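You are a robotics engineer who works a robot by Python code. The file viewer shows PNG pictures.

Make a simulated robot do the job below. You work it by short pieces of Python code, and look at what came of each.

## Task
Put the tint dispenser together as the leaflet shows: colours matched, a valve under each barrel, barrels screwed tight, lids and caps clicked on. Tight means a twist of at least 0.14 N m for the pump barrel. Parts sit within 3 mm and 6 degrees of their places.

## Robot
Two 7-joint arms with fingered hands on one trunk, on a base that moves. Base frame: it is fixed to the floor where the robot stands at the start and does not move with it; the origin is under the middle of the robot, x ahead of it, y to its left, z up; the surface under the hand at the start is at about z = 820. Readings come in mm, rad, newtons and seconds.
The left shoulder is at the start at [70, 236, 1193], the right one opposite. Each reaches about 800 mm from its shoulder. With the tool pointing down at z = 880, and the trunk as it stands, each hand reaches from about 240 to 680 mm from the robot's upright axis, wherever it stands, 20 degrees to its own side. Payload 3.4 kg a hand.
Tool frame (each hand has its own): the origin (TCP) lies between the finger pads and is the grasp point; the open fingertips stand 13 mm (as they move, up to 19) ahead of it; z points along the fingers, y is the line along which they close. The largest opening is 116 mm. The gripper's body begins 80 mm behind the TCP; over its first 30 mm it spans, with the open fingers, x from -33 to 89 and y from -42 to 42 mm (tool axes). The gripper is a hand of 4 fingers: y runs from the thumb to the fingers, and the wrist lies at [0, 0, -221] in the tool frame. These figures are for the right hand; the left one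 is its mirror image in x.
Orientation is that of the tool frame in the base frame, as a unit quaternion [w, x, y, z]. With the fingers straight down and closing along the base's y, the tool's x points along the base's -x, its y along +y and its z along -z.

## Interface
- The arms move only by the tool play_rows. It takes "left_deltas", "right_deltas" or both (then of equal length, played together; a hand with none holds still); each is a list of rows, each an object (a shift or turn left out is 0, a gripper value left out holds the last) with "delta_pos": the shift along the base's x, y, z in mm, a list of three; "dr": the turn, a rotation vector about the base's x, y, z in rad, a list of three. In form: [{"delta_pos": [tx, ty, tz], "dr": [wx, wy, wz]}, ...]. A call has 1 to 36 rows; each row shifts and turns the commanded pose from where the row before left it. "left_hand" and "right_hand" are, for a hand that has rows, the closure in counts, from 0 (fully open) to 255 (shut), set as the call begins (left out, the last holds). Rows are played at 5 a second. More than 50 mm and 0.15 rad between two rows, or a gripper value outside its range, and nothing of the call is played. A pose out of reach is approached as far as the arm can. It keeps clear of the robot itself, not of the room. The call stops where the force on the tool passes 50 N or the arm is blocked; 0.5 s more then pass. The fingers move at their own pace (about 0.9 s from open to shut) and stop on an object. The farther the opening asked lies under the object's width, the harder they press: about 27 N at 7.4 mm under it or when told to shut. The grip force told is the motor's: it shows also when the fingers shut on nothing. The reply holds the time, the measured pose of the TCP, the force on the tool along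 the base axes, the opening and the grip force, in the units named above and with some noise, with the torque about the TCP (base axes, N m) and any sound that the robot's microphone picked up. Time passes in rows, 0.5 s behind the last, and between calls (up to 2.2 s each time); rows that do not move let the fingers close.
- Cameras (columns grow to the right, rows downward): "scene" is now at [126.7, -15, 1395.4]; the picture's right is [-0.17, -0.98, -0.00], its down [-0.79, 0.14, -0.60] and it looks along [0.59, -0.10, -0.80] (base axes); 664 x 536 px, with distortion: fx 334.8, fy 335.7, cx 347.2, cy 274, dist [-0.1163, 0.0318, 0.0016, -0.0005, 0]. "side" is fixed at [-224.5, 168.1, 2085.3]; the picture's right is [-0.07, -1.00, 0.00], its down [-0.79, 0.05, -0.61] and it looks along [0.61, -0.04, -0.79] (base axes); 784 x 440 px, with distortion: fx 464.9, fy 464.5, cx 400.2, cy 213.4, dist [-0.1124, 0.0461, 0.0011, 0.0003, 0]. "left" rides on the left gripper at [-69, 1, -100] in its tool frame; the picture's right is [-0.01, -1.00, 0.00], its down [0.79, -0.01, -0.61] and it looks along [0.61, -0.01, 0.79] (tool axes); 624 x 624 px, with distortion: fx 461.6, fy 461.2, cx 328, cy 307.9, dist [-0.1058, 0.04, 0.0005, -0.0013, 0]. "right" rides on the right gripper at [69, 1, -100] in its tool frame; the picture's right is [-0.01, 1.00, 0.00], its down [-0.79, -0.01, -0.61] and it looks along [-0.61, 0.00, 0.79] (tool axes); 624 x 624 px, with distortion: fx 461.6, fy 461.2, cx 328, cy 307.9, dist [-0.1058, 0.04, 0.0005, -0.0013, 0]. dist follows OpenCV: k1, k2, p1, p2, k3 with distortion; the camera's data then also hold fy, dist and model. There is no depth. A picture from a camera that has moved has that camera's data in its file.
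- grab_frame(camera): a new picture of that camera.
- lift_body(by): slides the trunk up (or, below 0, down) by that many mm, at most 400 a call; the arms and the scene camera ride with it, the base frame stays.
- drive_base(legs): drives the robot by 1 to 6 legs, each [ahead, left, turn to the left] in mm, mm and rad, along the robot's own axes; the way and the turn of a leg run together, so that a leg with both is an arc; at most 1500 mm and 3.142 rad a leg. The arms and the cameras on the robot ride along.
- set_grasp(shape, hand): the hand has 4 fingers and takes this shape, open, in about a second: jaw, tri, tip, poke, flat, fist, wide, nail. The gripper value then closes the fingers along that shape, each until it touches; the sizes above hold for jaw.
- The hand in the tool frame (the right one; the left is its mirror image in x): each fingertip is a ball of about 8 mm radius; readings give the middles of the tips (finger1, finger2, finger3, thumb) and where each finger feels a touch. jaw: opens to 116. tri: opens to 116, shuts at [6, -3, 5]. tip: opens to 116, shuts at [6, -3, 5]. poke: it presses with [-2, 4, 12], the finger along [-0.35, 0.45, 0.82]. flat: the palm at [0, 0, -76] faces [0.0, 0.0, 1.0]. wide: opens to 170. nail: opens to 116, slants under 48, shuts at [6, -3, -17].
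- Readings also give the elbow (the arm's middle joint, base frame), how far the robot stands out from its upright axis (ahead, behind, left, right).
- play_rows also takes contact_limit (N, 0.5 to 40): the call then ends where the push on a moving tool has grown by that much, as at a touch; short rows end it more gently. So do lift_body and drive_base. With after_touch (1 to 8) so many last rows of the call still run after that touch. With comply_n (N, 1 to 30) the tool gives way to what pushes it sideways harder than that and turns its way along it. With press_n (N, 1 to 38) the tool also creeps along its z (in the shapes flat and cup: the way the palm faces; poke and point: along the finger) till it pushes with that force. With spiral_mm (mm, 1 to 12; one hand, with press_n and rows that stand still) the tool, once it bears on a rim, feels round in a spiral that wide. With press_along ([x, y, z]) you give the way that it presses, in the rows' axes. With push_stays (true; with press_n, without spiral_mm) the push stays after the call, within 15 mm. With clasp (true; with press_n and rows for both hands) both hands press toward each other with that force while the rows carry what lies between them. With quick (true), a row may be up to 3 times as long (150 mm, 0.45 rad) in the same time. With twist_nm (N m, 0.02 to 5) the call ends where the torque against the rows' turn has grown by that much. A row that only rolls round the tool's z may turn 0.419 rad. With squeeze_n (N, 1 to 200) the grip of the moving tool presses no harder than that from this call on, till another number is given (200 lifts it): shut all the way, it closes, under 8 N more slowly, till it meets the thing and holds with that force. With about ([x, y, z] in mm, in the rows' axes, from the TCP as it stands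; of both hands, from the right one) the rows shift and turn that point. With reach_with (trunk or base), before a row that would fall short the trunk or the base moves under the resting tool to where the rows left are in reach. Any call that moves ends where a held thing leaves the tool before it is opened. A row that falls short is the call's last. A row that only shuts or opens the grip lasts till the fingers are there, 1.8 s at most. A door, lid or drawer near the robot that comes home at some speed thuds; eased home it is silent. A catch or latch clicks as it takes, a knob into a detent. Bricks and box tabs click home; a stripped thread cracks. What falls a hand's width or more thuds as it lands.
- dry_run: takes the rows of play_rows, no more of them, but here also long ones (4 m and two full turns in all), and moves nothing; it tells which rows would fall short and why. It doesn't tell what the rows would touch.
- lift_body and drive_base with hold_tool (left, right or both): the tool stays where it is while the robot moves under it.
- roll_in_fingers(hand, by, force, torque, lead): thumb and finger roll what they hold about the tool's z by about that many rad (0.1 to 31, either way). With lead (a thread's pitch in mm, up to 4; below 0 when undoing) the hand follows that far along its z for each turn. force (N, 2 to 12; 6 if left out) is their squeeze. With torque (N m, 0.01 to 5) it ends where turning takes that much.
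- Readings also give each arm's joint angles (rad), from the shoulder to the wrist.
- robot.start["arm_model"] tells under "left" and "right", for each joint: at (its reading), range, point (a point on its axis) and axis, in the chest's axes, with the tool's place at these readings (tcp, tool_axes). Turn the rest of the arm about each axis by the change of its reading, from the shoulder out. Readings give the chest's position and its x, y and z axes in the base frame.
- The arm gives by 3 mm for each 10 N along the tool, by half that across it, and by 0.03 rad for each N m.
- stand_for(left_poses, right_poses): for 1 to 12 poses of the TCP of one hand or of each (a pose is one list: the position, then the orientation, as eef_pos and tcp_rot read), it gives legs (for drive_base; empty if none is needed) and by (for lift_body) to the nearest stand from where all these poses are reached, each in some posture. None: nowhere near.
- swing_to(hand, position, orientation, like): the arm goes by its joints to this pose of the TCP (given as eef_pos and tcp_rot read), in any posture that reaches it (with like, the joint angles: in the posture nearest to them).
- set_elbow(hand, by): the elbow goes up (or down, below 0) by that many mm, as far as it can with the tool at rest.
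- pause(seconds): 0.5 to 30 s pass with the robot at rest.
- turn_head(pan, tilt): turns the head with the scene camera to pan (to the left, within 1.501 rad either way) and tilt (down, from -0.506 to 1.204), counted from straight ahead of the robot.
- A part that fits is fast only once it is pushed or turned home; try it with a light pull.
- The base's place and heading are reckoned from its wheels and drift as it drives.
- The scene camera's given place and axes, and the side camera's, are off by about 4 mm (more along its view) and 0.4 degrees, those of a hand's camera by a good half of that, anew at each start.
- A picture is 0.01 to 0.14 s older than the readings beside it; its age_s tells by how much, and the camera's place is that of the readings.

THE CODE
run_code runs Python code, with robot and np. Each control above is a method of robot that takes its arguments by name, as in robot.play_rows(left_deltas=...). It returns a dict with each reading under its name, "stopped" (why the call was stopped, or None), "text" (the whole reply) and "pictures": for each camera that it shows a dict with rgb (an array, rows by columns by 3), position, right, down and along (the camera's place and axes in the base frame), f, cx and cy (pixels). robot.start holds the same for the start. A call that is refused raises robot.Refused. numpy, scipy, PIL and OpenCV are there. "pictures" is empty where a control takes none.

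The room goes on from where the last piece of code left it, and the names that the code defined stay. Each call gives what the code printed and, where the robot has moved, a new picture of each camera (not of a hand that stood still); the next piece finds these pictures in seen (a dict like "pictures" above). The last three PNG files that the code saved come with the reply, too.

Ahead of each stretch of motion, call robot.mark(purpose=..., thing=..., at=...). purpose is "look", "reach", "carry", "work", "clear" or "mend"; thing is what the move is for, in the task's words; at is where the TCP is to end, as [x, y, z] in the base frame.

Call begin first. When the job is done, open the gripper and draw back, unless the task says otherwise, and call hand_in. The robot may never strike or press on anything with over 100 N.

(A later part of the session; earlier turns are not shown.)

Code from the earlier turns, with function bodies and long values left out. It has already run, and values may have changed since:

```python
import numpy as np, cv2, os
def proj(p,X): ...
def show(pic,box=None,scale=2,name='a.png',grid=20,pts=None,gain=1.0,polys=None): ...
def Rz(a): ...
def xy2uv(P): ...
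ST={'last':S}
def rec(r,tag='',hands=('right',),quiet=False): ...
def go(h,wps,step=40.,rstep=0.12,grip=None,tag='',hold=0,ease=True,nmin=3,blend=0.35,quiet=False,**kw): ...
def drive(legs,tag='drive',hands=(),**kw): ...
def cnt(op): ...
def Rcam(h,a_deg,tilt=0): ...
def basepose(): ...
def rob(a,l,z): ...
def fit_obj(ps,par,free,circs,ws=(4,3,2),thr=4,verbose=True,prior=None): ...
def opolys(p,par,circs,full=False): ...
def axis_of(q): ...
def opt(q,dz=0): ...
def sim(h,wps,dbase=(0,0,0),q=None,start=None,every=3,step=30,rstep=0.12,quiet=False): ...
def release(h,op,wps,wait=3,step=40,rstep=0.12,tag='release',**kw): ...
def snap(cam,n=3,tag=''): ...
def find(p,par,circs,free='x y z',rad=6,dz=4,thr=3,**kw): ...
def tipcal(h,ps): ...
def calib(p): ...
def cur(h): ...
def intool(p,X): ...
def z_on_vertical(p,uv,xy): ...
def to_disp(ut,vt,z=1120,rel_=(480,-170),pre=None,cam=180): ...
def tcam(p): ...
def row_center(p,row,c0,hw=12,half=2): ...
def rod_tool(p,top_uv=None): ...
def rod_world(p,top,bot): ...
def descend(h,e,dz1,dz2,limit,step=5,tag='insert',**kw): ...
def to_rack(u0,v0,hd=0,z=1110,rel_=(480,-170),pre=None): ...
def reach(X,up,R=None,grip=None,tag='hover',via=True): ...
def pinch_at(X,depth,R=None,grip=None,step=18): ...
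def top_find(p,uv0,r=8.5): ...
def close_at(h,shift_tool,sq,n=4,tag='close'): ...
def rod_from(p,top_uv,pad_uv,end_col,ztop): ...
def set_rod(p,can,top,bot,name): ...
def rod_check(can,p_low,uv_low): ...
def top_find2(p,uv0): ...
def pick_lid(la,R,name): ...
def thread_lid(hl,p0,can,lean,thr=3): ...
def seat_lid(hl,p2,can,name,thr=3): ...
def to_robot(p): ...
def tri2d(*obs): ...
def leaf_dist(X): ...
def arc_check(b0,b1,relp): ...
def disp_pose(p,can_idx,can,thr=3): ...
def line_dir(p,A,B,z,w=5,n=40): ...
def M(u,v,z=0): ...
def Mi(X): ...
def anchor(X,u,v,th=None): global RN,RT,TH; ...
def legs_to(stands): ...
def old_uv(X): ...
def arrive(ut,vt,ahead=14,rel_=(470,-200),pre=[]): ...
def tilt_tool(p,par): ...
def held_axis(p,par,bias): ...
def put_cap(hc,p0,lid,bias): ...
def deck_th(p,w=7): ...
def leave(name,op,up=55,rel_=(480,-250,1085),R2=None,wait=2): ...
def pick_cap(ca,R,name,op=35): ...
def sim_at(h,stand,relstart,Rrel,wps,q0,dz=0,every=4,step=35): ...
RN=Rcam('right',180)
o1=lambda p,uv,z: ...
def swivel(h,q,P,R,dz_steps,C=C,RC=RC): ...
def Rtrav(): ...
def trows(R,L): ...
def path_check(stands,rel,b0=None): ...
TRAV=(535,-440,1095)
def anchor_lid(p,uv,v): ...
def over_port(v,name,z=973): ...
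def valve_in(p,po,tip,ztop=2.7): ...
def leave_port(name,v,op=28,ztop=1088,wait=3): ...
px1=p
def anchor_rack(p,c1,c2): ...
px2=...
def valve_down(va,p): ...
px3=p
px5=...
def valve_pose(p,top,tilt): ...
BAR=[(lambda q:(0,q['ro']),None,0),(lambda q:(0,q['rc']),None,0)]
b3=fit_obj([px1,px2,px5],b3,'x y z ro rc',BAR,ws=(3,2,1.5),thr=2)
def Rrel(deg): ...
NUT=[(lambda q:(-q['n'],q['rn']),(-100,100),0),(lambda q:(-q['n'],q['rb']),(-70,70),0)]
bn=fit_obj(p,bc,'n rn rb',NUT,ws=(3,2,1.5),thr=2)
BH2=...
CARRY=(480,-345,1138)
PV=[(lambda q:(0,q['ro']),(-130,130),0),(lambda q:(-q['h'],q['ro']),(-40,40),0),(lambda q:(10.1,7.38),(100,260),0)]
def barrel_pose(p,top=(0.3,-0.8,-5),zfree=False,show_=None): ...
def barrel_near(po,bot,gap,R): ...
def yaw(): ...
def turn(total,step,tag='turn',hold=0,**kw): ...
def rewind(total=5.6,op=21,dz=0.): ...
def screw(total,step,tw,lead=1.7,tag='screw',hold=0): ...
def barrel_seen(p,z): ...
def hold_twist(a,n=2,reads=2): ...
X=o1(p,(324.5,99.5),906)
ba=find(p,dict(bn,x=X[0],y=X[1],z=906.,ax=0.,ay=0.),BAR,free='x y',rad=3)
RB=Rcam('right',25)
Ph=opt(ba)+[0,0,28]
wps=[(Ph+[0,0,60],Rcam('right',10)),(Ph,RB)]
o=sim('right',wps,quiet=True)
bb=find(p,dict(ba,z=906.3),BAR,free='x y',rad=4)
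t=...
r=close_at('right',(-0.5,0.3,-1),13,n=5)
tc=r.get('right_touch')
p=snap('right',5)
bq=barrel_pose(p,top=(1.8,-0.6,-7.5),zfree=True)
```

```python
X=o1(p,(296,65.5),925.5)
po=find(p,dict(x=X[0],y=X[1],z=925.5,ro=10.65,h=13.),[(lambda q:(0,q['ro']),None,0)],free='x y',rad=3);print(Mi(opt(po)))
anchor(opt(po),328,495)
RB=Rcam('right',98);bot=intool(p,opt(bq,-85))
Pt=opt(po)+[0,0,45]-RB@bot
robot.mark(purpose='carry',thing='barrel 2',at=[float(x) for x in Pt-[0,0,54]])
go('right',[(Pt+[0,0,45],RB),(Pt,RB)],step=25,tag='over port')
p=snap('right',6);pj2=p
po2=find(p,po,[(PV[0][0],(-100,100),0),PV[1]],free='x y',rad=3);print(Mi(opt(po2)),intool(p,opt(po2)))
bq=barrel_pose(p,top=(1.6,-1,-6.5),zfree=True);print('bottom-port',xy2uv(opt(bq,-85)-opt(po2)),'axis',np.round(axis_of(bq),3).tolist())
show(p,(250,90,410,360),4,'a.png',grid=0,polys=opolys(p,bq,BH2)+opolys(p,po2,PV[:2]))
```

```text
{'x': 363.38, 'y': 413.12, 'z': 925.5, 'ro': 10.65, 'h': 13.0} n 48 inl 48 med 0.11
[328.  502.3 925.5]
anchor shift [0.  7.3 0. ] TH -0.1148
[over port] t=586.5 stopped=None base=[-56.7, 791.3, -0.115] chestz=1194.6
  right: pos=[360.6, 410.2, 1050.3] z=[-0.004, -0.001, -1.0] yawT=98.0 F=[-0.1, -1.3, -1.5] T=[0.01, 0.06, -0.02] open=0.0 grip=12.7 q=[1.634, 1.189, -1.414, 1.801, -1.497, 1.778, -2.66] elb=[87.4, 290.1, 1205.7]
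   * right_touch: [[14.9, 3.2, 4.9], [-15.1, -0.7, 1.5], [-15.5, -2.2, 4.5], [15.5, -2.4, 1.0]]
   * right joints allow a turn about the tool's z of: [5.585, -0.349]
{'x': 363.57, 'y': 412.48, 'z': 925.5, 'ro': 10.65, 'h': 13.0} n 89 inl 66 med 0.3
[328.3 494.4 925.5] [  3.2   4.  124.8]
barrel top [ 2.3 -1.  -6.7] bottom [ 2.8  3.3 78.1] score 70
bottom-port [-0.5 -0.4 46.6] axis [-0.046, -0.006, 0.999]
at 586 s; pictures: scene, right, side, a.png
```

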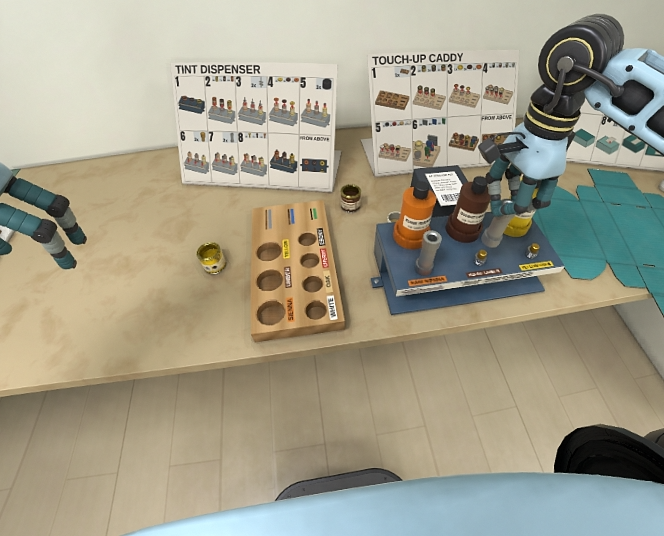

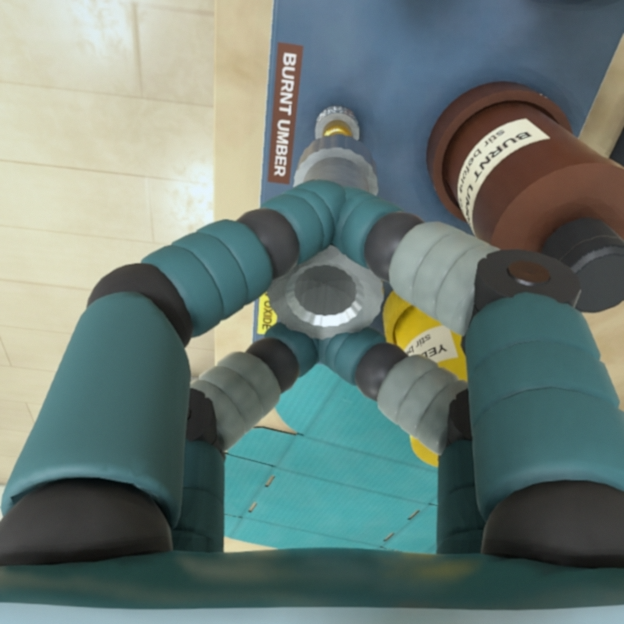

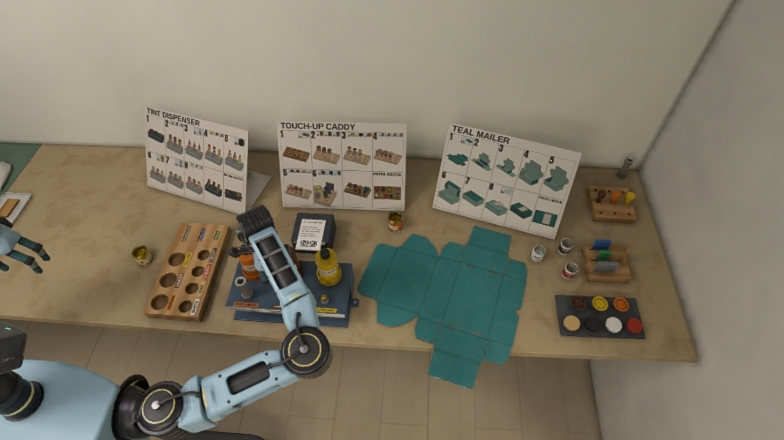

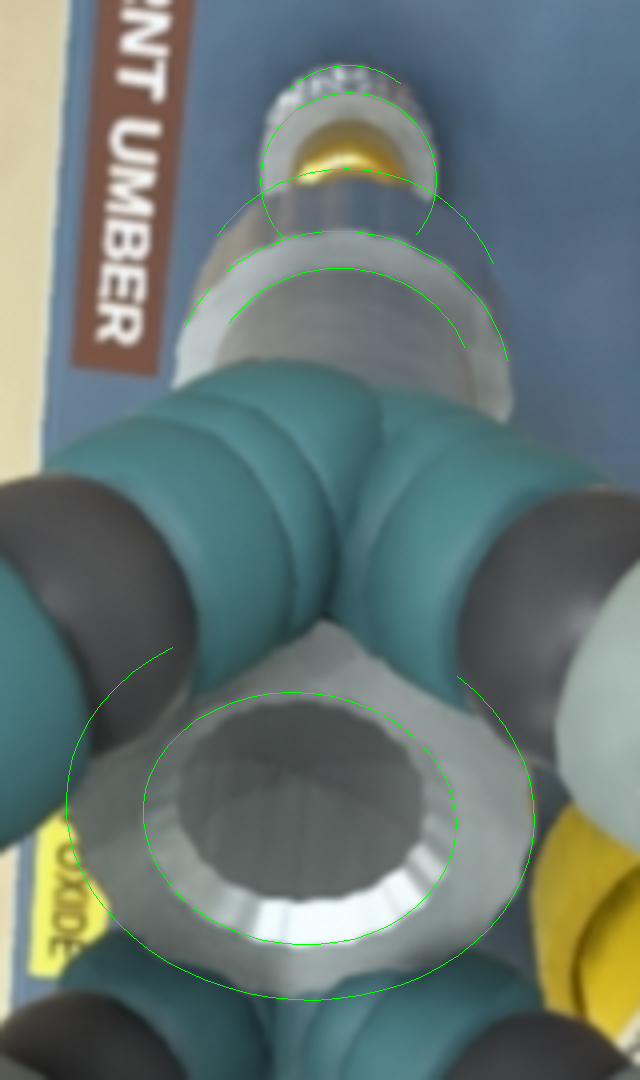

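```python
def barrel_on(p,po,bq,bias=1.5):
    P,R=cur('right');b=opt(bq,-85);gap=b[2]-opt(po)[2]
    e=(opt(po)+bias*R[:,0]-b)*[1,1,0];f=(opt(po)-P)*[1,1,0]-e;print('e',e,'then',f)
    n=int(np.ceil((gap-14)/16))
    rec(robot.play_rows(right_deltas=[{'delta_pos':[float(x) for x in (e-[0,0,gap-14])/n]}]*n),'near')
    rows=[{'delta_pos':[0,0,-4.]}]*3+[{'delta_pos':[0,0,-2.5]}]*2+[{'delta_pos':[float(f[0])/2,float(f[1])/2,-2.]}]*2+[{'delta_pos':[0,0,-1.6]}]*5
    r=rec(robot.play_rows(right_deltas=rows,contact_limit=3),'set on')
    p=snap('right',6);q=barrel_pose(p,top=(1.3,-0.7,-7),zfree=True);print('bottom-port',xy2uv(opt(q,-85)-opt(po)),'axis',np.round(axis_of(q),3).tolist(),'tcp-port',xy2uv(p['tool'][0]-opt(po)))
    show(p,(250,100,410,360),4,'a.png',grid=0,polys=opolys(p,q,BH2));return p,q
p,bq=barrel_on(p,po2,bq);pj3=p
```

```text
e [ 0.5  1.8 -0. ] then [2.9 1.3 0. ]
[near] t=587.7 stopped=None base=[-56.7, 791.3, -0.115] chestz=1194.6
  right: pos=[360.5, 412.7, 1016.6] z=[-0.004, -0.001, -1.0] yawT=98.0 F=[-0.5, -0.2, -0.8] T=[-0.01, -0.02, -0.01] open=0.0 grip=13.6 q=[1.571, 1.203, -1.438, 1.827, -1.538, 1.702, -2.655] elb=[83.4, 290.7, 1197.0]
   * right_touch: [[14.4, 3.5, 4.8], [-17.0, 0.1, 2.1], [-15.8, -1.6, 3.8], [16.8, -2.0, -0.3]]
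   * right joints allow a turn about the tool's z of: [5.585, -0.349]
[set on] t=589.9 stopped=stopped in row 9 (right hand): the force on the tool changed by as much as was asked; the commanded pose now lies on the row's line, as far along as the tool got base=[-56.7, 791.3, -0.115] chestz=1196.0
  right: pos=[363.3, 412.7, 996.2] z=[-0.004, -0.001, -1.0] yawT=98.0 F=[0.4, -0.6, 0.4] T=[0.03, 0.04, 0.05] open=0.0 grip=13.2 q=[1.532, 1.199, -1.454, 1.824, -1.566, 1.656, -2.658] elb=[80.5, 291.1, 1193.4]
   * right_touch: [-, [-15.8, -0.1, 2.4], [-16.4, -1.8, 4.7], -]
   * right joints allow a turn about the tool's z of: [5.585, -0.349]
   * stopped in row 9 (right hand): the force on the tool changed by as much as was asked; the commanded pose now lies on the row's line, as far along as the tool got
barrel top [ 2.2 -0.2 -6.8] bottom [ 2.5  0.2 78.2] score 67
bottom-port [-0.3  2.3 -7.7] axis [-0.001, -0.002, 1.0] tcp-port [ 0.1 -0.1 70.5]
at 590 s; pictures: scene, right, side, a.png
```

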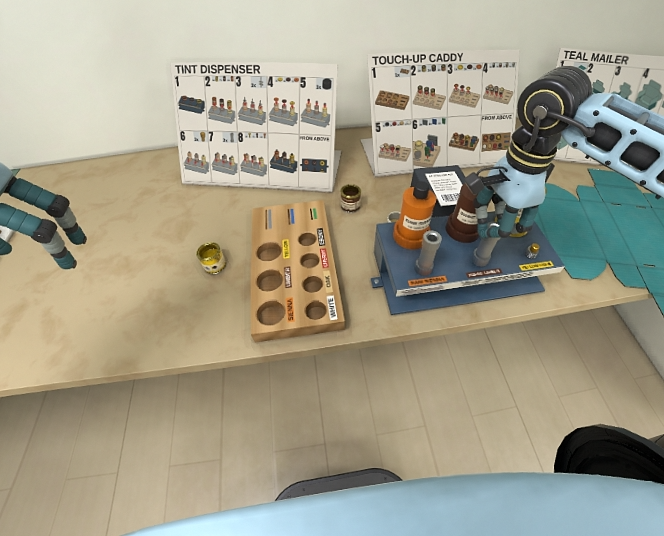

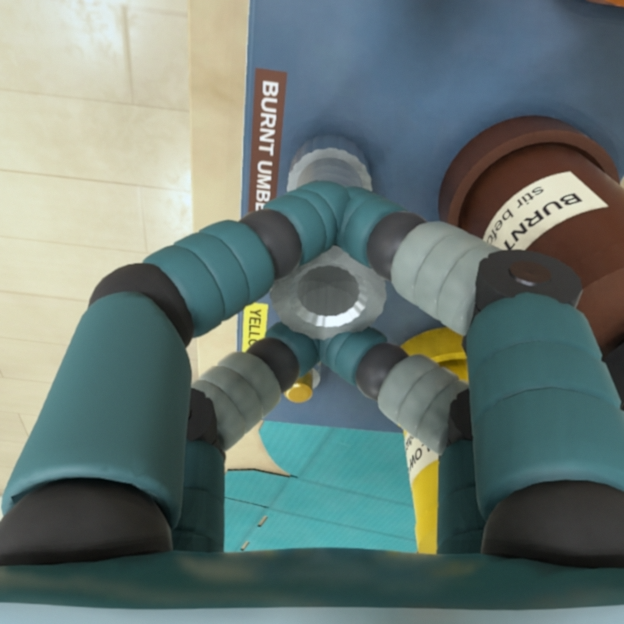

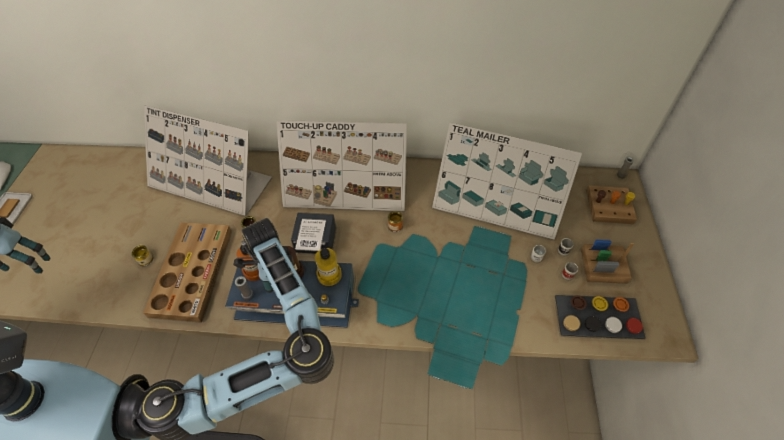

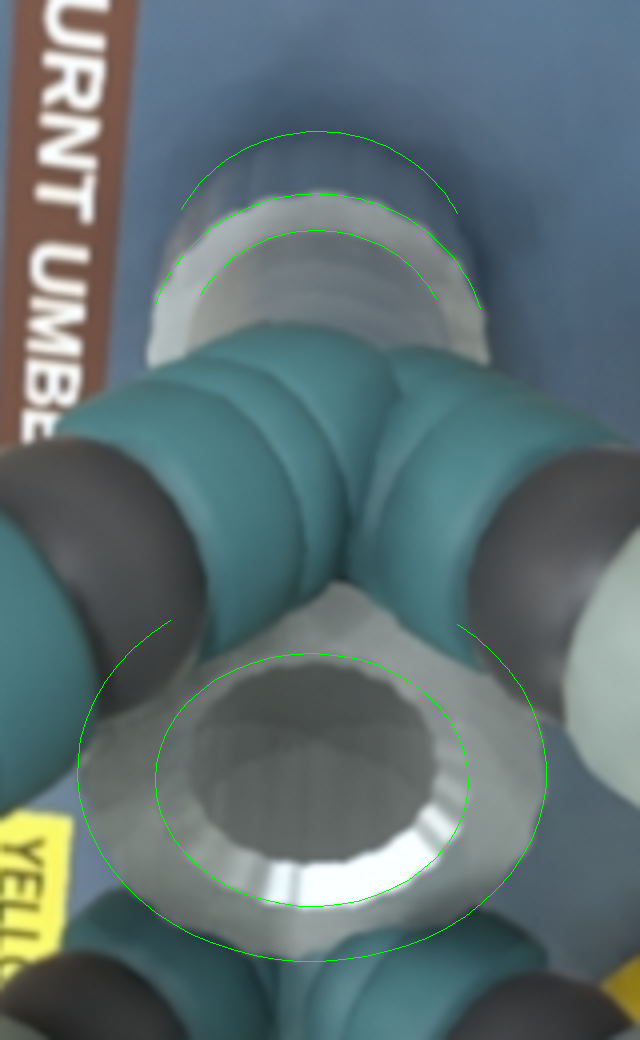

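```python
robot.mark(purpose='work',thing='barrel 2',at=[float(x) for x in cur('right')[0]-[0,0,6]])
po3=po2
def stroke(total,step=0.3,push=0.,tw=0.12,lead=2.0):
    n=int(np.ceil(total/step));w=np.ones(n+2);w[0]=w[-1]=0.35;w[1]=w[-2]=0.7;w*=total/w.sum()
    rows=[{'dr':[0,0,-float(a)],'delta_pos':[0,0,float(-lead*a/6.283-(push/2 if i<2 else 0))]} for i,a in enumerate(w)]
    y0=yaw();r=rec(robot.play_rows(right_deltas=rows,twist_nm=tw),'stroke');print('turned deg',round((y0-yaw())%360,1));return r
try:
    r=stroke(5.5,push=1.5)
except robot.Refused as e:
    print('refused',e)
p=snap('right',6);pj4=p
q=barrel_pose(p,top=(1.5,-0.5,-7),zfree=True);print(round(p['tool'][0][2],1),round(opt(q)[2],1))
show(p,(250,100,410,360),4,'a.png',grid=0)
```

```text
[stroke] t=594.7 stopped=None base=[-56.7, 791.3, -0.115] chestz=1195.9
  right: pos=[363.9, 413.7, 994.3] z=[0.002, -0.001, -1.0] yawT=142.9 F=[0.2, -0.6, 1.4] T=[0.05, 0.04, 0.03] open=0.0 grip=13.2 q=[1.517, 1.197, -1.443, 1.826, -1.574, 1.648, 2.847] elb=[82.8, 290.1, 1193.6]
   * right_touch: [[15.8, 4.2, 3.3], [-15.3, 0.2, 0.6], [-15.6, -3.7, 4.2], -]
   * right joints allow a turn about the tool's z of: [0.0, -5.76]
turned deg 315.2
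barrel top [ 0.6 -0.5 -5.7] bottom [ 2.3 -0.7 79.3] score 70
994.3 1000.0
at 595 s; pictures: scene, right, side, a.png
```

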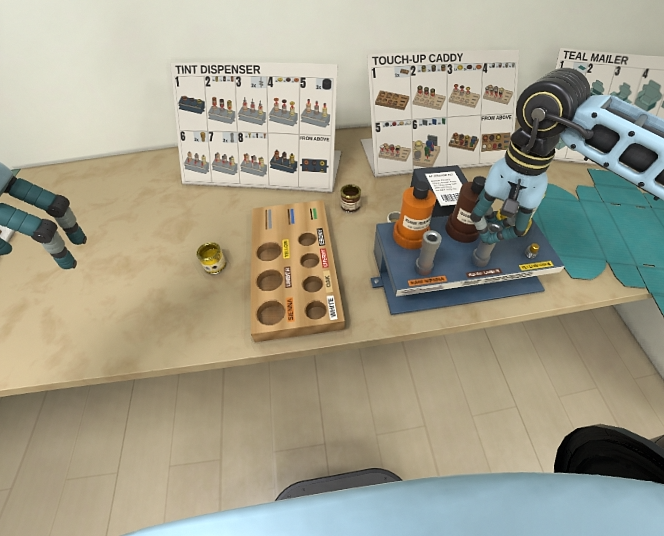

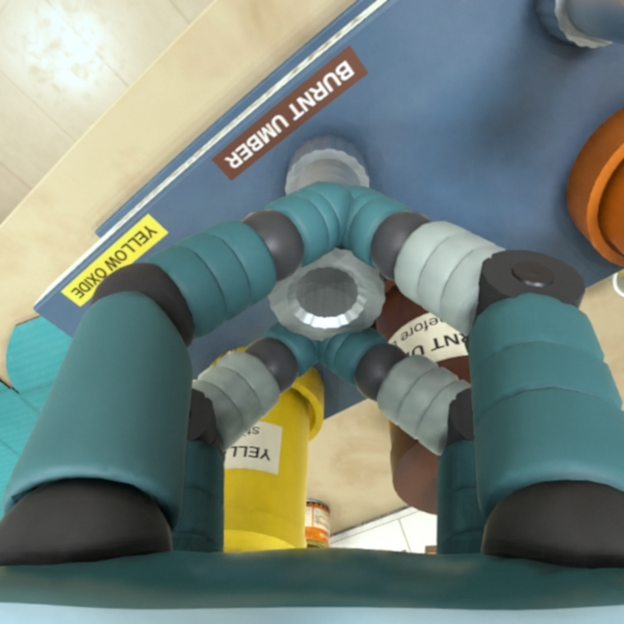

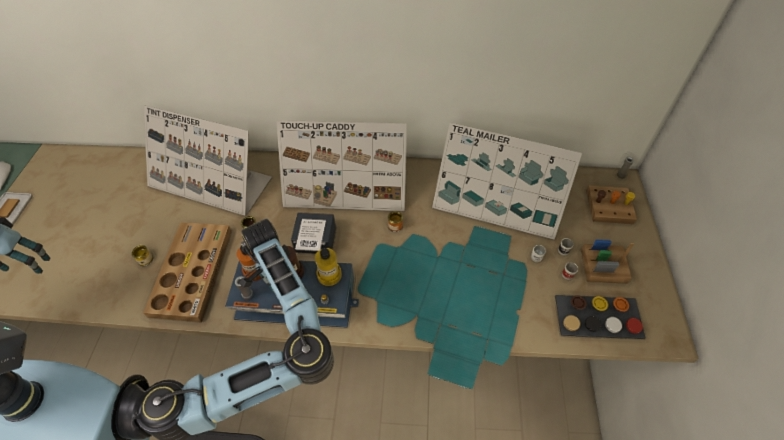

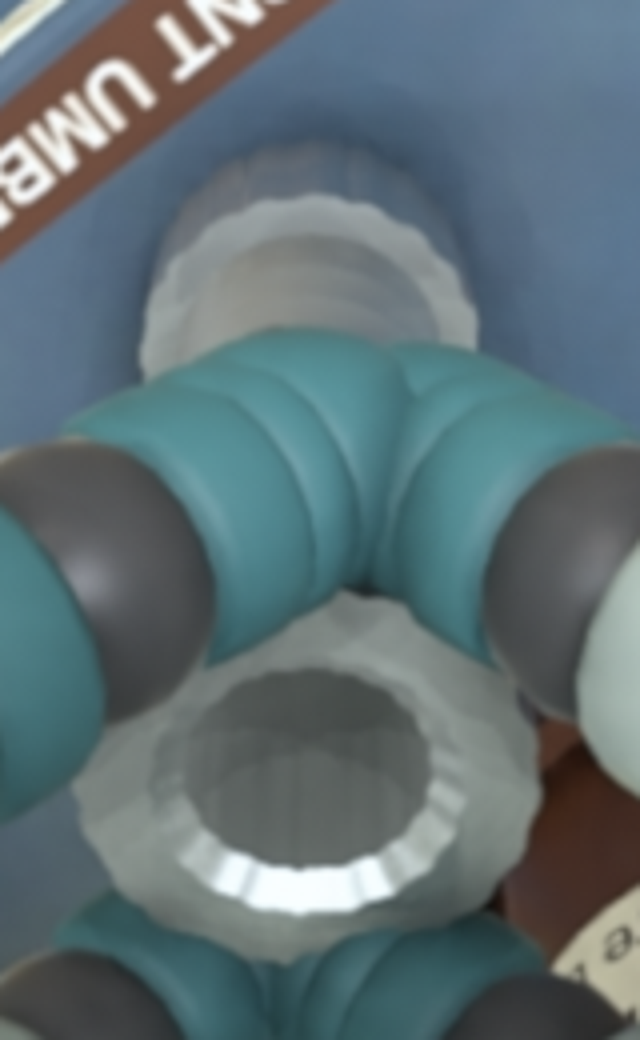

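```python
def regrip(total,z,sq=10):
    rewind(total);p=snap('right',6);q,t=barrel_seen(p,z)
    d=np.array([(t[0]-0.8)*0.6,(t[1]+0.3)*0.6,t[2]+6.5]);d[np.abs(d)<0.7]=0
    close_at('right',d,sq,n=4);return q
q=regrip(5.6,1001.)
r=stroke(5.6)
if not r['stopped']:
    q=regrip(5.6,999.5)
    r=stroke(5.6)
p=snap('right',6);pj5=p
q=barrel_pose(p,top=(1.5,-0.5,-7),zfree=True);print(round(p['tool'][0][2],1),round(opt(q)[2],1))
```

```text
[wind back] t=599.2 stopped=None base=[-56.7, 791.3, -0.115] chestz=1196.2
  right: pos=[364.2, 412.4, 993.2] z=[-0.001, -0.002, -1.0] yawT=104.0 F=[-0.1, 0.6, 0.5] T=[-0.03, -0.01, -0.01] open=20.7 grip=0.1 q=[1.517, 1.199, -1.447, 1.826, -1.574, 1.646, -2.756] elb=[79.9, 291.9, 1194.9]
   * right joints allow a turn about the tool's z of: [5.76, -0.175]
barrel top in tool [ 1.9 -0.8 -8.3] map [ 327.4  496.  1001.8]
[close] t=600.7 stopped=None base=[-56.7, 791.3, -0.115] chestz=1196.1
  right: pos=[363.6, 413.9, 994.4] z=[-0.001, -0.002, -1.0] yawT=103.9 F=[-1.8, -0.5, -0.5] T=[0.0, -0.02, -0.01] open=4.5 grip=10.2 q=[1.518, 1.199, -1.445, 1.827, -1.573, 1.649, -2.752] elb=[79.9, 291.9, 1194.9]
   * left_mean force: [-0.13, -0.17, 0.07]
   * right_mean force: [-0.43, 0.31, 0.04]
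   * right_touch: [[14.3, 5.1, 4.3], [-14.1, 5.2, 2.5], [-14.0, -5.8, 3.8], [14.9, -4.8, 2.9]]
   * right joints allow a turn about the tool's z of: [5.76, -0.175]
[stroke] t=605.5 stopped=None base=[-56.7, 791.3, -0.115] chestz=1195.9
  right: pos=[363.3, 413.5, 992.2] z=[-0.004, -0.0, -1.0] yawT=143.0 F=[-0.3, -0.1, 0.7] T=[0.03, 0.01, 0.03] open=3.2 grip=10.1 q=[1.511, 1.197, -1.443, 1.824, -1.574, 1.648, 2.843] elb=[88.0, 290.7, 1194.2]
   * right_touch: [[14.4, 5.0, 4.4], [-14.8, 5.0, 3.1], [-14.0, -5.3, 4.1], [14.0, -4.0, 3.3]]
   * right joints allow a turn about the tool's z of: [0.0, -5.76]
turned deg 320.8
[wind back] t=610.0 stopped=None base=[-56.7, 791.3, -0.115] chestz=1195.5
  right: pos=[364.4, 412.0, 994.2] z=[0.006, -0.002, -1.0] yawT=104.0 F=[-0.5, 0.1, -0.3] T=[-0.01, 0.02, -0.03] open=21.1 grip=0.1 q=[1.482, 1.199, -1.403, 1.829, -1.587, 1.656, -2.756] elb=[84.9, 289.6, 1189.9]
   * right joints allow a turn about the tool's z of: [5.76, -0.175]
barrel top in tool [ 1.6 -0.5 -6.1] map [ 327.8  495.6 1000.4]
[close] t=611.7 stopped=None base=[-56.7, 791.3, -0.115] chestz=1195.5
  right: pos=[364.6, 413.0, 992.7] z=[0.002, -0.001, -1.0] yawT=103.9 F=[-0.5, 0.0, -0.1] T=[-0.03, 0.0, 0.01] open=3.2 grip=10.5 q=[1.48, 1.199, -1.405, 1.829, -1.587, 1.655, -2.754] elb=[83.4, 290.2, 1189.4]
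   * left_mean force: [-0.04, 0.06, -0.06]
   * right_mean force: [-0.65, 0.2, 0.12]
   * right_touch: [[13.9, 5.6, 4.3], [-14.6, 4.4, 3.8], [-13.0, -4.9, 3.6], [13.9, -6.4, 3.0]]
   * right joints allow a turn about the tool's z of: [5.76, -0.175]
[stroke] t=616.5 stopped=None base=[-56.7, 791.3, -0.115] chestz=1195.5
  right: pos=[363.7, 413.9, 989.6] z=[-0.004, 0.001, -1.0] yawT=143.0 F=[-1.0, -0.2, -0.1] T=[-0.01, -0.01, 0.01] open=2.5 grip=9.7 q=[1.499, 1.197, -1.435, 1.824, -1.578, 1.644, 2.843] elb=[83.7, 289.4, 1187.5]
   * right_touch: [[13.7, 4.5, 4.2], [-13.3, 4.7, 4.2], [-14.4, -4.6, 4.2], [15.1, -5.3, 2.2]]
   * right joints allow a turn about the tool's z of: [0.0, -5.76]
turned deg 320.8
barrel top [ 1.3 -0.8 -6.8] bottom [ 1.6 -0.7 78.2] score 77
990.3 997.1
at 616 s; pictures: scene, right, side
```

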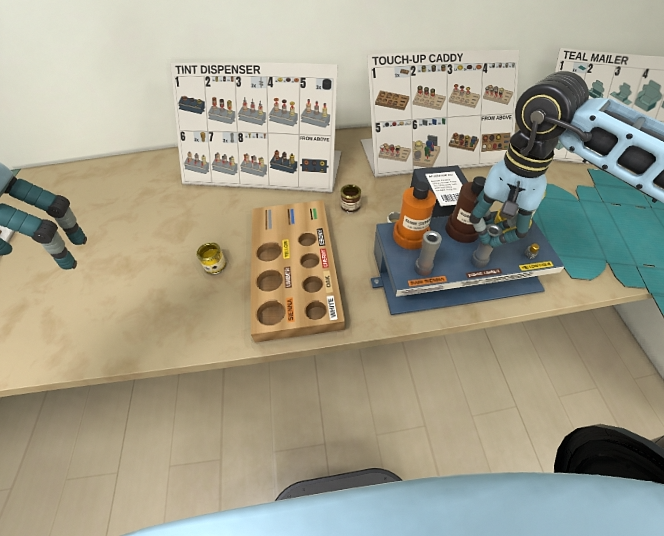

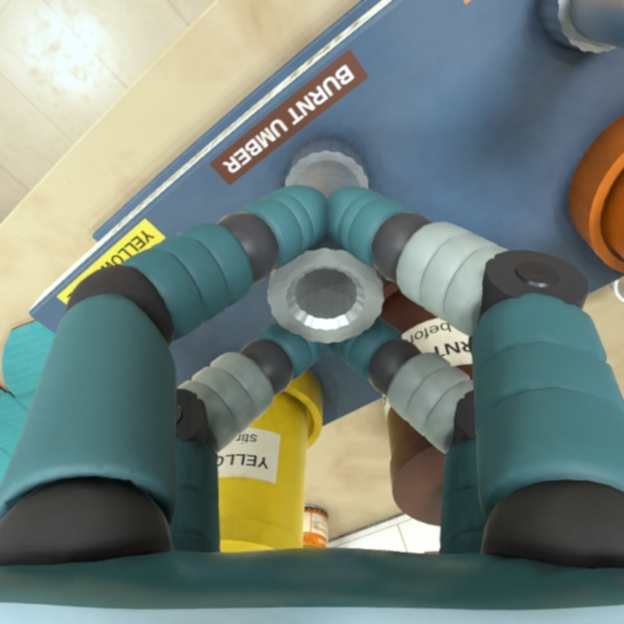

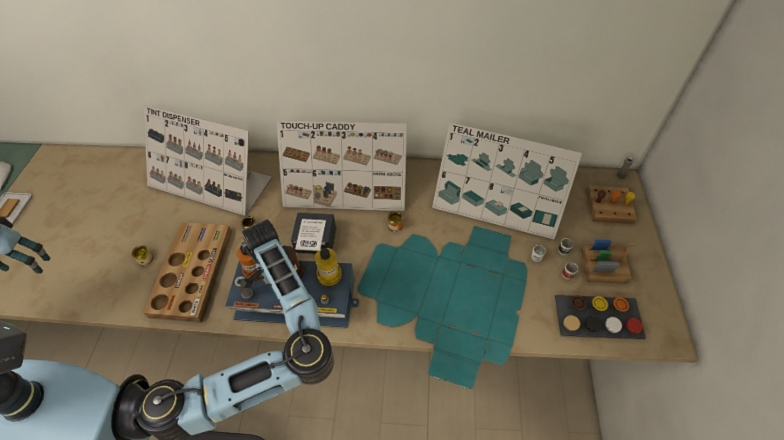

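```python
q=regrip(3.9,998.5,sq=10)
r=screw(3.6,0.12,0.1,lead=1.5)
if r['stopped'] and 'torque' in r['stopped']:
    r=screw(0.6,0.04,0.18,lead=0,tag='tighten')
    print([l for l in r['text'].split('\n') if 'heard' in l])
p=snap('right',6);pj6=p
q=barrel_pose(p,top=(1.5,-0.5,-7),zfree=True);print(round(p['tool'][0][2],1),round(opt(q)[2],1))
```

```text
[wind back] t=620.2 stopped=None base=[-56.7, 791.3, -0.115] chestz=1195.4
  right: pos=[365.0, 414.7, 992.2] z=[-0.006, -0.002, -1.0] yawT=6.1 F=[0.1, -0.6, -0.3] T=[0.01, 0.01, 0.01] open=20.8 grip=0.0 q=[1.518, 1.192, -1.454, 1.822, -1.574, 1.646, -1.049] elb=[82.5, 291.4, 1189.1]
   * right joints allow a turn about the tool's z of: [4.014, -1.92]
barrel top in tool [ 0.6  0.6 -6.3] map [330.3 495.1 998.2]
[close] t=622.1 stopped=None base=[-56.7, 791.3, -0.115] chestz=1195.4
  right: pos=[364.9, 414.7, 991.7] z=[-0.006, -0.002, -1.0] yawT=6.0 F=[0.3, 0.5, 0.3] T=[0.0, 0.04, -0.04] open=2.3 grip=8.9 q=[1.517, 1.194, -1.454, 1.822, -1.574, 1.644, -1.045] elb=[84.5, 293.2, 1192.8]
   * left_mean force: [0.18, 0.04, 0.03]
   * right_mean force: [-0.1, 0.45, -0.03]
   * right_touch: [[13.8, 4.8, 3.9], [-12.9, 8.4, 3.8], [-13.9, -6.3, 5.4], [15.8, -0.5, 3.2]]
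   * right joints allow a turn about the tool's z of: [4.014, -1.92]
[screw] t=626.7 stopped=stopped in row 20 (right hand): the torque grew by the amount asked; the commanded pose is now the measured one base=[-56.7, 791.3, -0.115] chestz=1195.6
  right: pos=[364.3, 412.1, 989.7] z=[-0.001, 0.006, -1.0] yawT=-118.4 F=[-0.9, -1.8, 0.7] T=[-0.02, 0.01, 0.02] open=2.4 grip=9.9 q=[1.485, 1.196, -1.417, 1.82, -1.58, 1.648, 1.117] elb=[83.5, 289.0, 1190.3]
   * right_touch: [[15.6, 4.5, 3.4], [-14.5, 6.0, 3.2], [-14.1, -4.1, 4.0], -]
   * right joints allow a turn about the tool's z of: [1.745, -4.014]
   * stopped in row 20 (right hand): the torque grew by the amount asked; the commanded pose is now the measured one
turned deg 124.4
[tighten] t=631.0 stopped=stopped in row 10 (right hand): the torque grew by the amount asked; the commanded pose is now the measured one base=[-56.7, 791.3, -0.115] chestz=1195.6
  right: pos=[364.4, 411.8, 989.2] z=[-0.007, 0.002, -1.0] yawT=-137.7 F=[-0.8, -2.1, -0.2] T=[-0.05, 0.06, 0.19] open=1.6 grip=9.3 q=[1.473, 1.194, -1.405, 1.82, -1.585, 1.653, 1.456] elb=[83.6, 291.2, 1187.8]
   * right_touch: [[15.2, 3.1, 2.6], [-14.8, 6.2, 2.6], [-14.3, -2.3, 3.0], -]
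   * right joints allow a turn about the tool's z of: [1.396, -4.363]
   * stopped in row 10 (right hand): the torque grew by the amount asked; the commanded pose is now the measured one
turned deg 19.3
[]
barrel top [ 1.4  1.3 -7.4] bottom [ 1.7  0.7 77.6] score 64
989.3 996.7
at 631 s; pictures: scene, right, side
```

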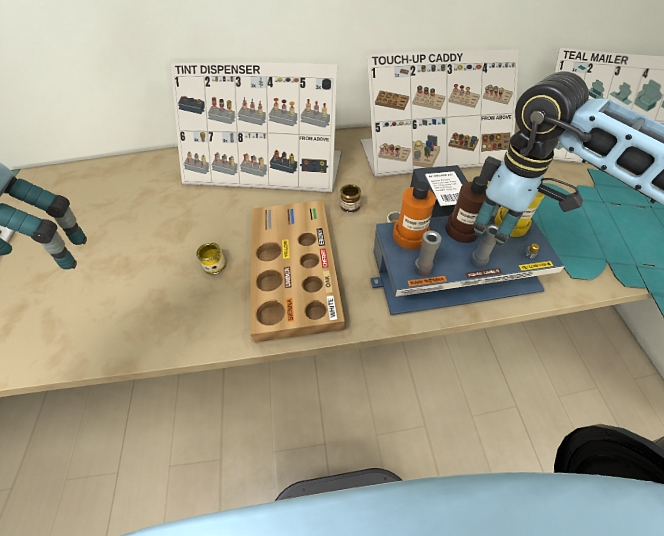

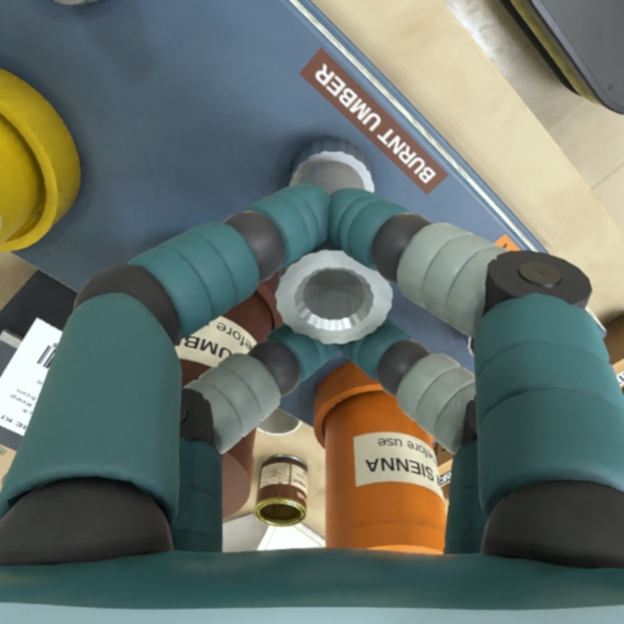

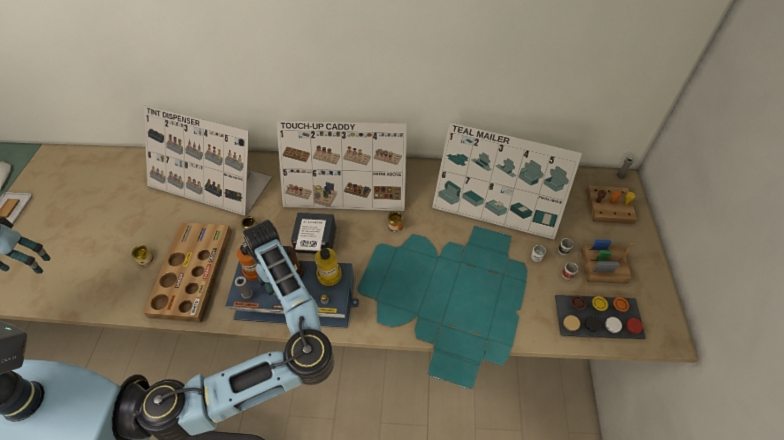

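```python
T=hold_twist(0.03,n=1)
```

```text
[twist] t=631.9 stopped=None base=[-56.7, 791.3, -0.115] chestz=1195.6
  right: pos=[363.9, 411.5, 988.9] z=[-0.001, 0.004, -1.0] yawT=-139.0 F=[-1.4, -1.7, -0.5] T=[-0.02, 0.06, 0.23] open=2.1 grip=9.9 q=[1.471, 1.196, -1.403, 1.822, -1.588, 1.651, 1.482] elb=[86.2, 293.1, 1187.3]
   * right_touch: [[15.3, 2.9, 3.2], [-14.9, 5.8, 3.0], [-13.6, -2.2, 2.8], -]
   * right joints allow a turn about the tool's z of: [1.396, -4.363]
Tz [0.23, 0.21, 0.23] mean 0.223 ['left_mean force: [-0.29, 0.05, 0.3]', 'right_mean force: [-1.12, -2.3, -0.02]']
at 633 s; pictures: scene, side
```

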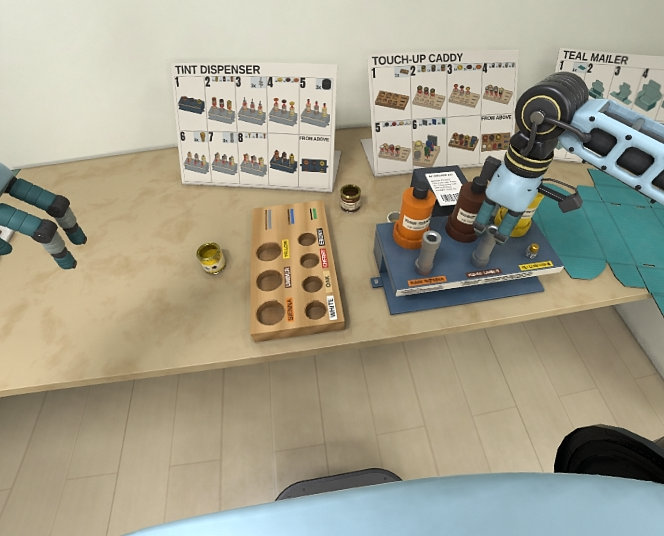

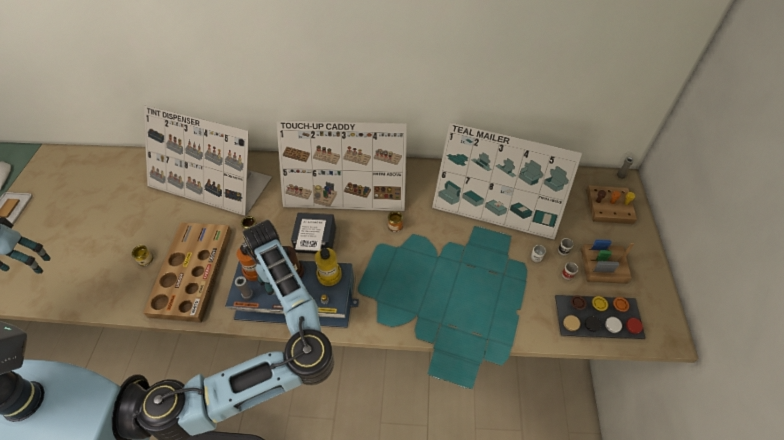

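```python
Rk=Rz(-0.1137)
def rk(X): return Rk.T@(np.array(X)-[757.41,-709.08,0])+[846.6,-592.3,0]
print('barrel 3',rk(opt(b3)))
for pp,uvs in [(px2,[(225,410.5),(330,410.5),(430,410.5)]),(px3,[(210,441.5),(330,441),(455,441)]),(px5,[(310,378),(380,379)])]:
    print([rk(o1(pp,uv,821)).round(1).tolist() for uv in uvs])
print('right edge',[rk(o1(px2,uv,821)).round(1).tolist() for uv in [(10,10),(50,140),(90,245)]])
show(px3,(150,380,480,560),4,'a.png',grid=20,gain=1.3)
show(px1,(0,80,260,230),5,'b.png',grid=20,gain=1.3)
q0=[1.611, 0.93, -1.22, 1.19, -1.693, 1.934, 1.81]
for st,tl in [((245,-235,0.3),12),((230,-220,0.3),18),((260,-250,0.3),8),((260,-240,0.25),10)]:
    Rg=Rcam('right',180,tl);print(st,tl)
    o=sim_at('right',st,(535,-440,1095),RN,[(M(945,-615,960),Rg),(M(952.4,-620.3,901),Rg)],q0,every=4)
```

```text
barrel 3 [ 952.4 -620.3  906.4]
[[990.9, -651.3, 821.0], [990.8, -593.2, 821.0], [991.5, -537.7, 821.0]]
[[992.0, -652.8, 821.0], [991.4, -591.3, 821.0], [992.8, -526.9, 821.0]]
[[990.7, -603.9, 821.0], [991.9, -562.7, 821.0]]
right edge [[799.9, -694.0, 821.0], [841.2, -695.6, 821.0], [885.6, -693.9, 821.0]]
(245, -235, 0.3) 12
[ 889.4 -503.7 1087.6] [1.6, 0.98, -1.23, 1.1, -1.73, 1.9, 1.69] elbow [ 611.1 -590.7 1212.3] 0.0
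[ 924.9 -574.8 1006.1] [1.44, 1.08, -1.24, 1.02, -1.76, 1.58, 1.68] elbow [ 594.6 -613.7 1185.6] 0.0
[ 951.1 -619.4  911.2] [1.27, 1.01, -1.26, 0.75, -1.73, 1.29, 1.6] elbow [ 602.2 -599.  1154.9] 0.0
[ 952.4 -620.3  901. ] [1.25, 0.99, -1.26, 0.72, -1.72, 1.26, 1.58] elbow [ 604.5 -594.6 1151.1] 0.0
(230, -220, 0.3) 18
[ 875.1 -489.4 1087.7] [1.6, 0.98, -1.23, 1.11, -1.73, 1.89, 1.69] elbow [ 595.6 -576.3 1212.3] 0.0
[ 918.9 -568.1 1007.7] [1.42, 1.11, -1.23, 1.04, -1.76, 1.52, 1.67] elbow [ 574.  -605.3 1184.9] 0.0
[ 951.  -619.3  911.8] [1.24, 1.05, -1.24, 0.77, -1.71, 1.17, 1.58] elbow [ 580.6 -592.3 1153.1] 0.0
[ 952.4 -620.3  901. ] [1.22, 1.02, -1.24, 0.73, -1.71, 1.15, 1.56] elbow [ 583.3 -587.7 1149.1] 0.0
(260, -250, 0.3) 8
[ 903.9 -518.8 1086.4] [1.6, 0.98, -1.23, 1.1, -1.73, 1.9, 1.69] elbow [ 626.  -605.8 1211.9] 0.0
[ 934.7 -591.   991.6] [1.41, 1.08, -1.25, 1.01, -1.75, 1.58, 1.71] elbow [ 609.9 -627.9 1181.5] 0.0
[ 952.4 -620.3  901. ] [1.26, 1.0, -1.27, 0.78, -1.72, 1.34, 1.64] elbow [ 618.6 -611.2 1152.2] 0.0
(260, -240, 0.25) 10
[ 891.  -539.2 1086.3] [1.6, 0.97, -1.23, 1.1, -1.73, 1.9, 1.69] elbow [ 608.5 -612.6 1212. ] 0.0
[ 932.  -596.8  990.4] [1.42, 1.03, -1.25, 0.98, -1.76, 1.55, 1.69] elbow [ 599.9 -623.9 1180.4] 0.0
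[ 952.4 -620.3  901. ] [1.27, 0.93, -1.26, 0.73, -1.74, 1.31, 1.61] elbow [ 611.3 -602.7 1150.1] 0.0
at 633 s; pictures: a.png, b.png
```

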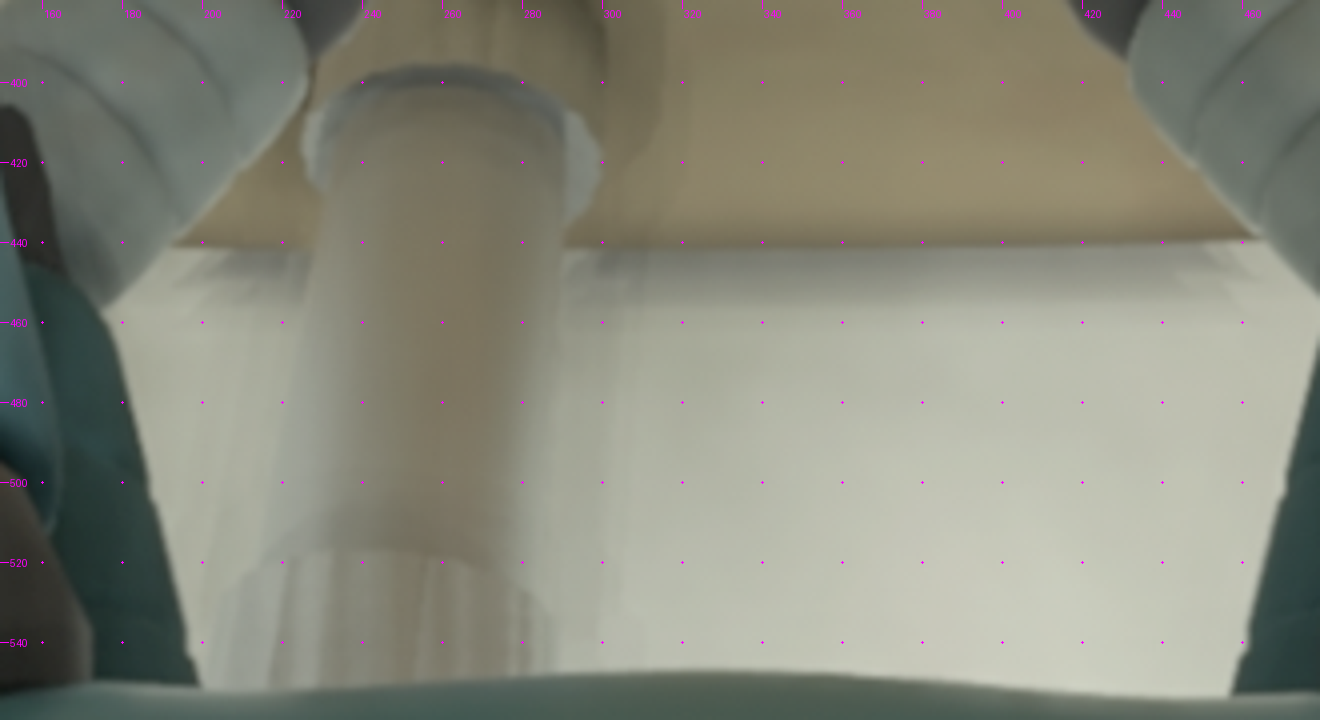

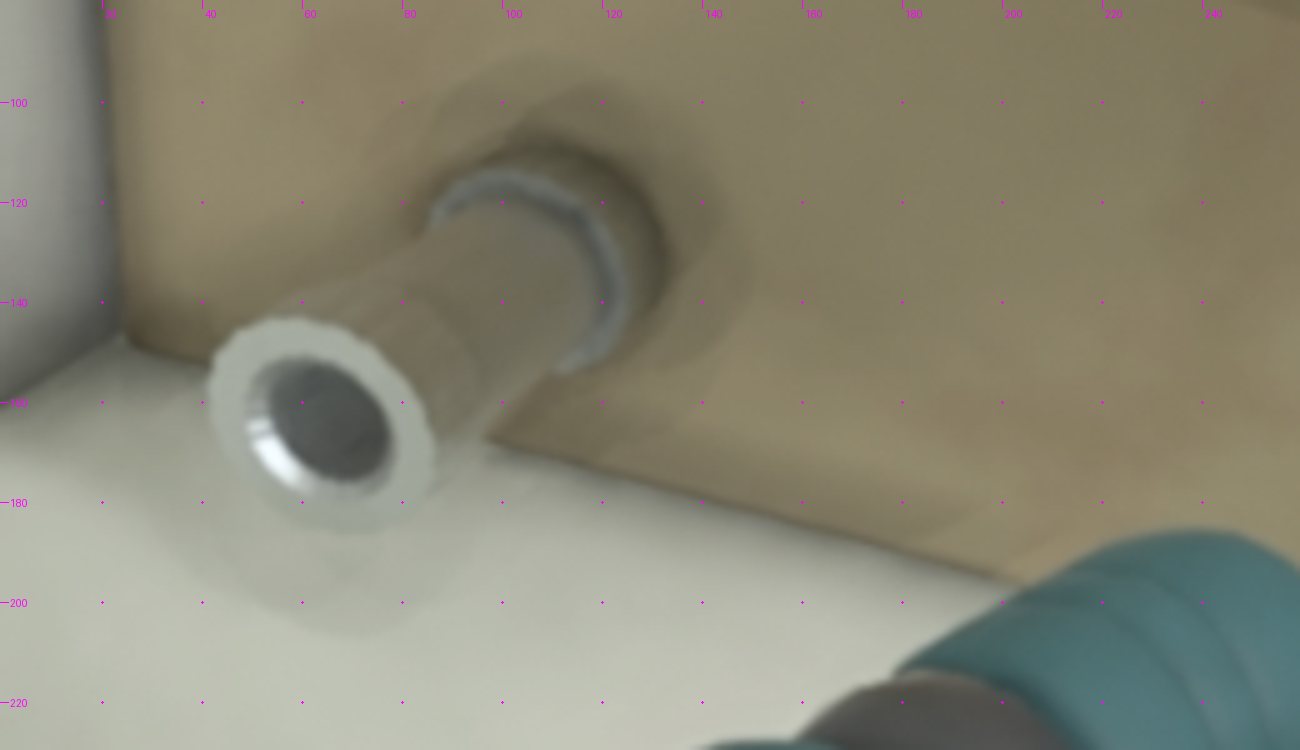

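```python
anchor(opt(po2),328,495)
P,R=cur('right')
wps=[(P+[0,0,30],R),(P+[0,0,85],Rcam('right',212)),(rob(*TRAV),Rtrav())]
robot.mark(purpose='clear',thing='barrel 2',at=[float(x) for x in rob(*TRAV)])
release('right',24,wps,wait=3,step=38,rstep=0.13)
s=snap('scene',5);show(s,(390,190,560,310),7,'b.png',grid=0)
ST['thing']='barrel 3'
robot.mark(purpose='reach',thing='barrel 3',at=[float(x) for x in M(952,-620,901)])
drive(legs_to([(90,-115,0.06),(240,-227,0.3)]),hands=('right',))
p=snap('right',5);pk1=p
print(Mi(cur('right')[0]))
show(p,(0,0,624,300),2.2,'a.png',grid=20,pts=proj(p,np.array([M(952.4,-620.3,906.3),M(866.9,-470.3,848.7),M(867.3,-613.3,848.7)])))
```

```text
anchor shift [ 0.3 -0.6  0. ] TH -0.1148
[release] t=636.6 stopped=None base=[-56.7, 791.3, -0.115] chestz=1197.0
  right: pos=[423.8, 294.6, 1096.0] z=[-0.002, 0.0, -1.0] yawT=179.5 F=[0.1, 0.2, 0.7] T=[0.03, 0.0, 0.0] open=25.5 grip=0.0 q=[1.677, 0.986, -1.316, 1.133, -1.669, 1.906, 1.717] elb=[129.8, 317.2, 1223.0]
   * right joints allow a turn about the tool's z of: [1.222, -4.712]
[drive] t=643.6 stopped=None base=[184.3, -298.3, 0.183] chestz=1197.2
  right: pos=[787.9, -629.9, 1096.2] z=[0.0, -0.004, -1.0] yawT=-163.4 F=[0.1, -0.2, 0.1] T=[-0.03, 0.02, 0.0] open=25.5 grip=0.1 q=[1.676, 0.99, -1.316, 1.138, -1.669, 1.906, 1.719] elb=[503.6, -694.8, 1219.3]
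[ 869.2 -491.7 1096.6]
at 644 s; pictures: scene, right, left, side, b.png, a.png
```

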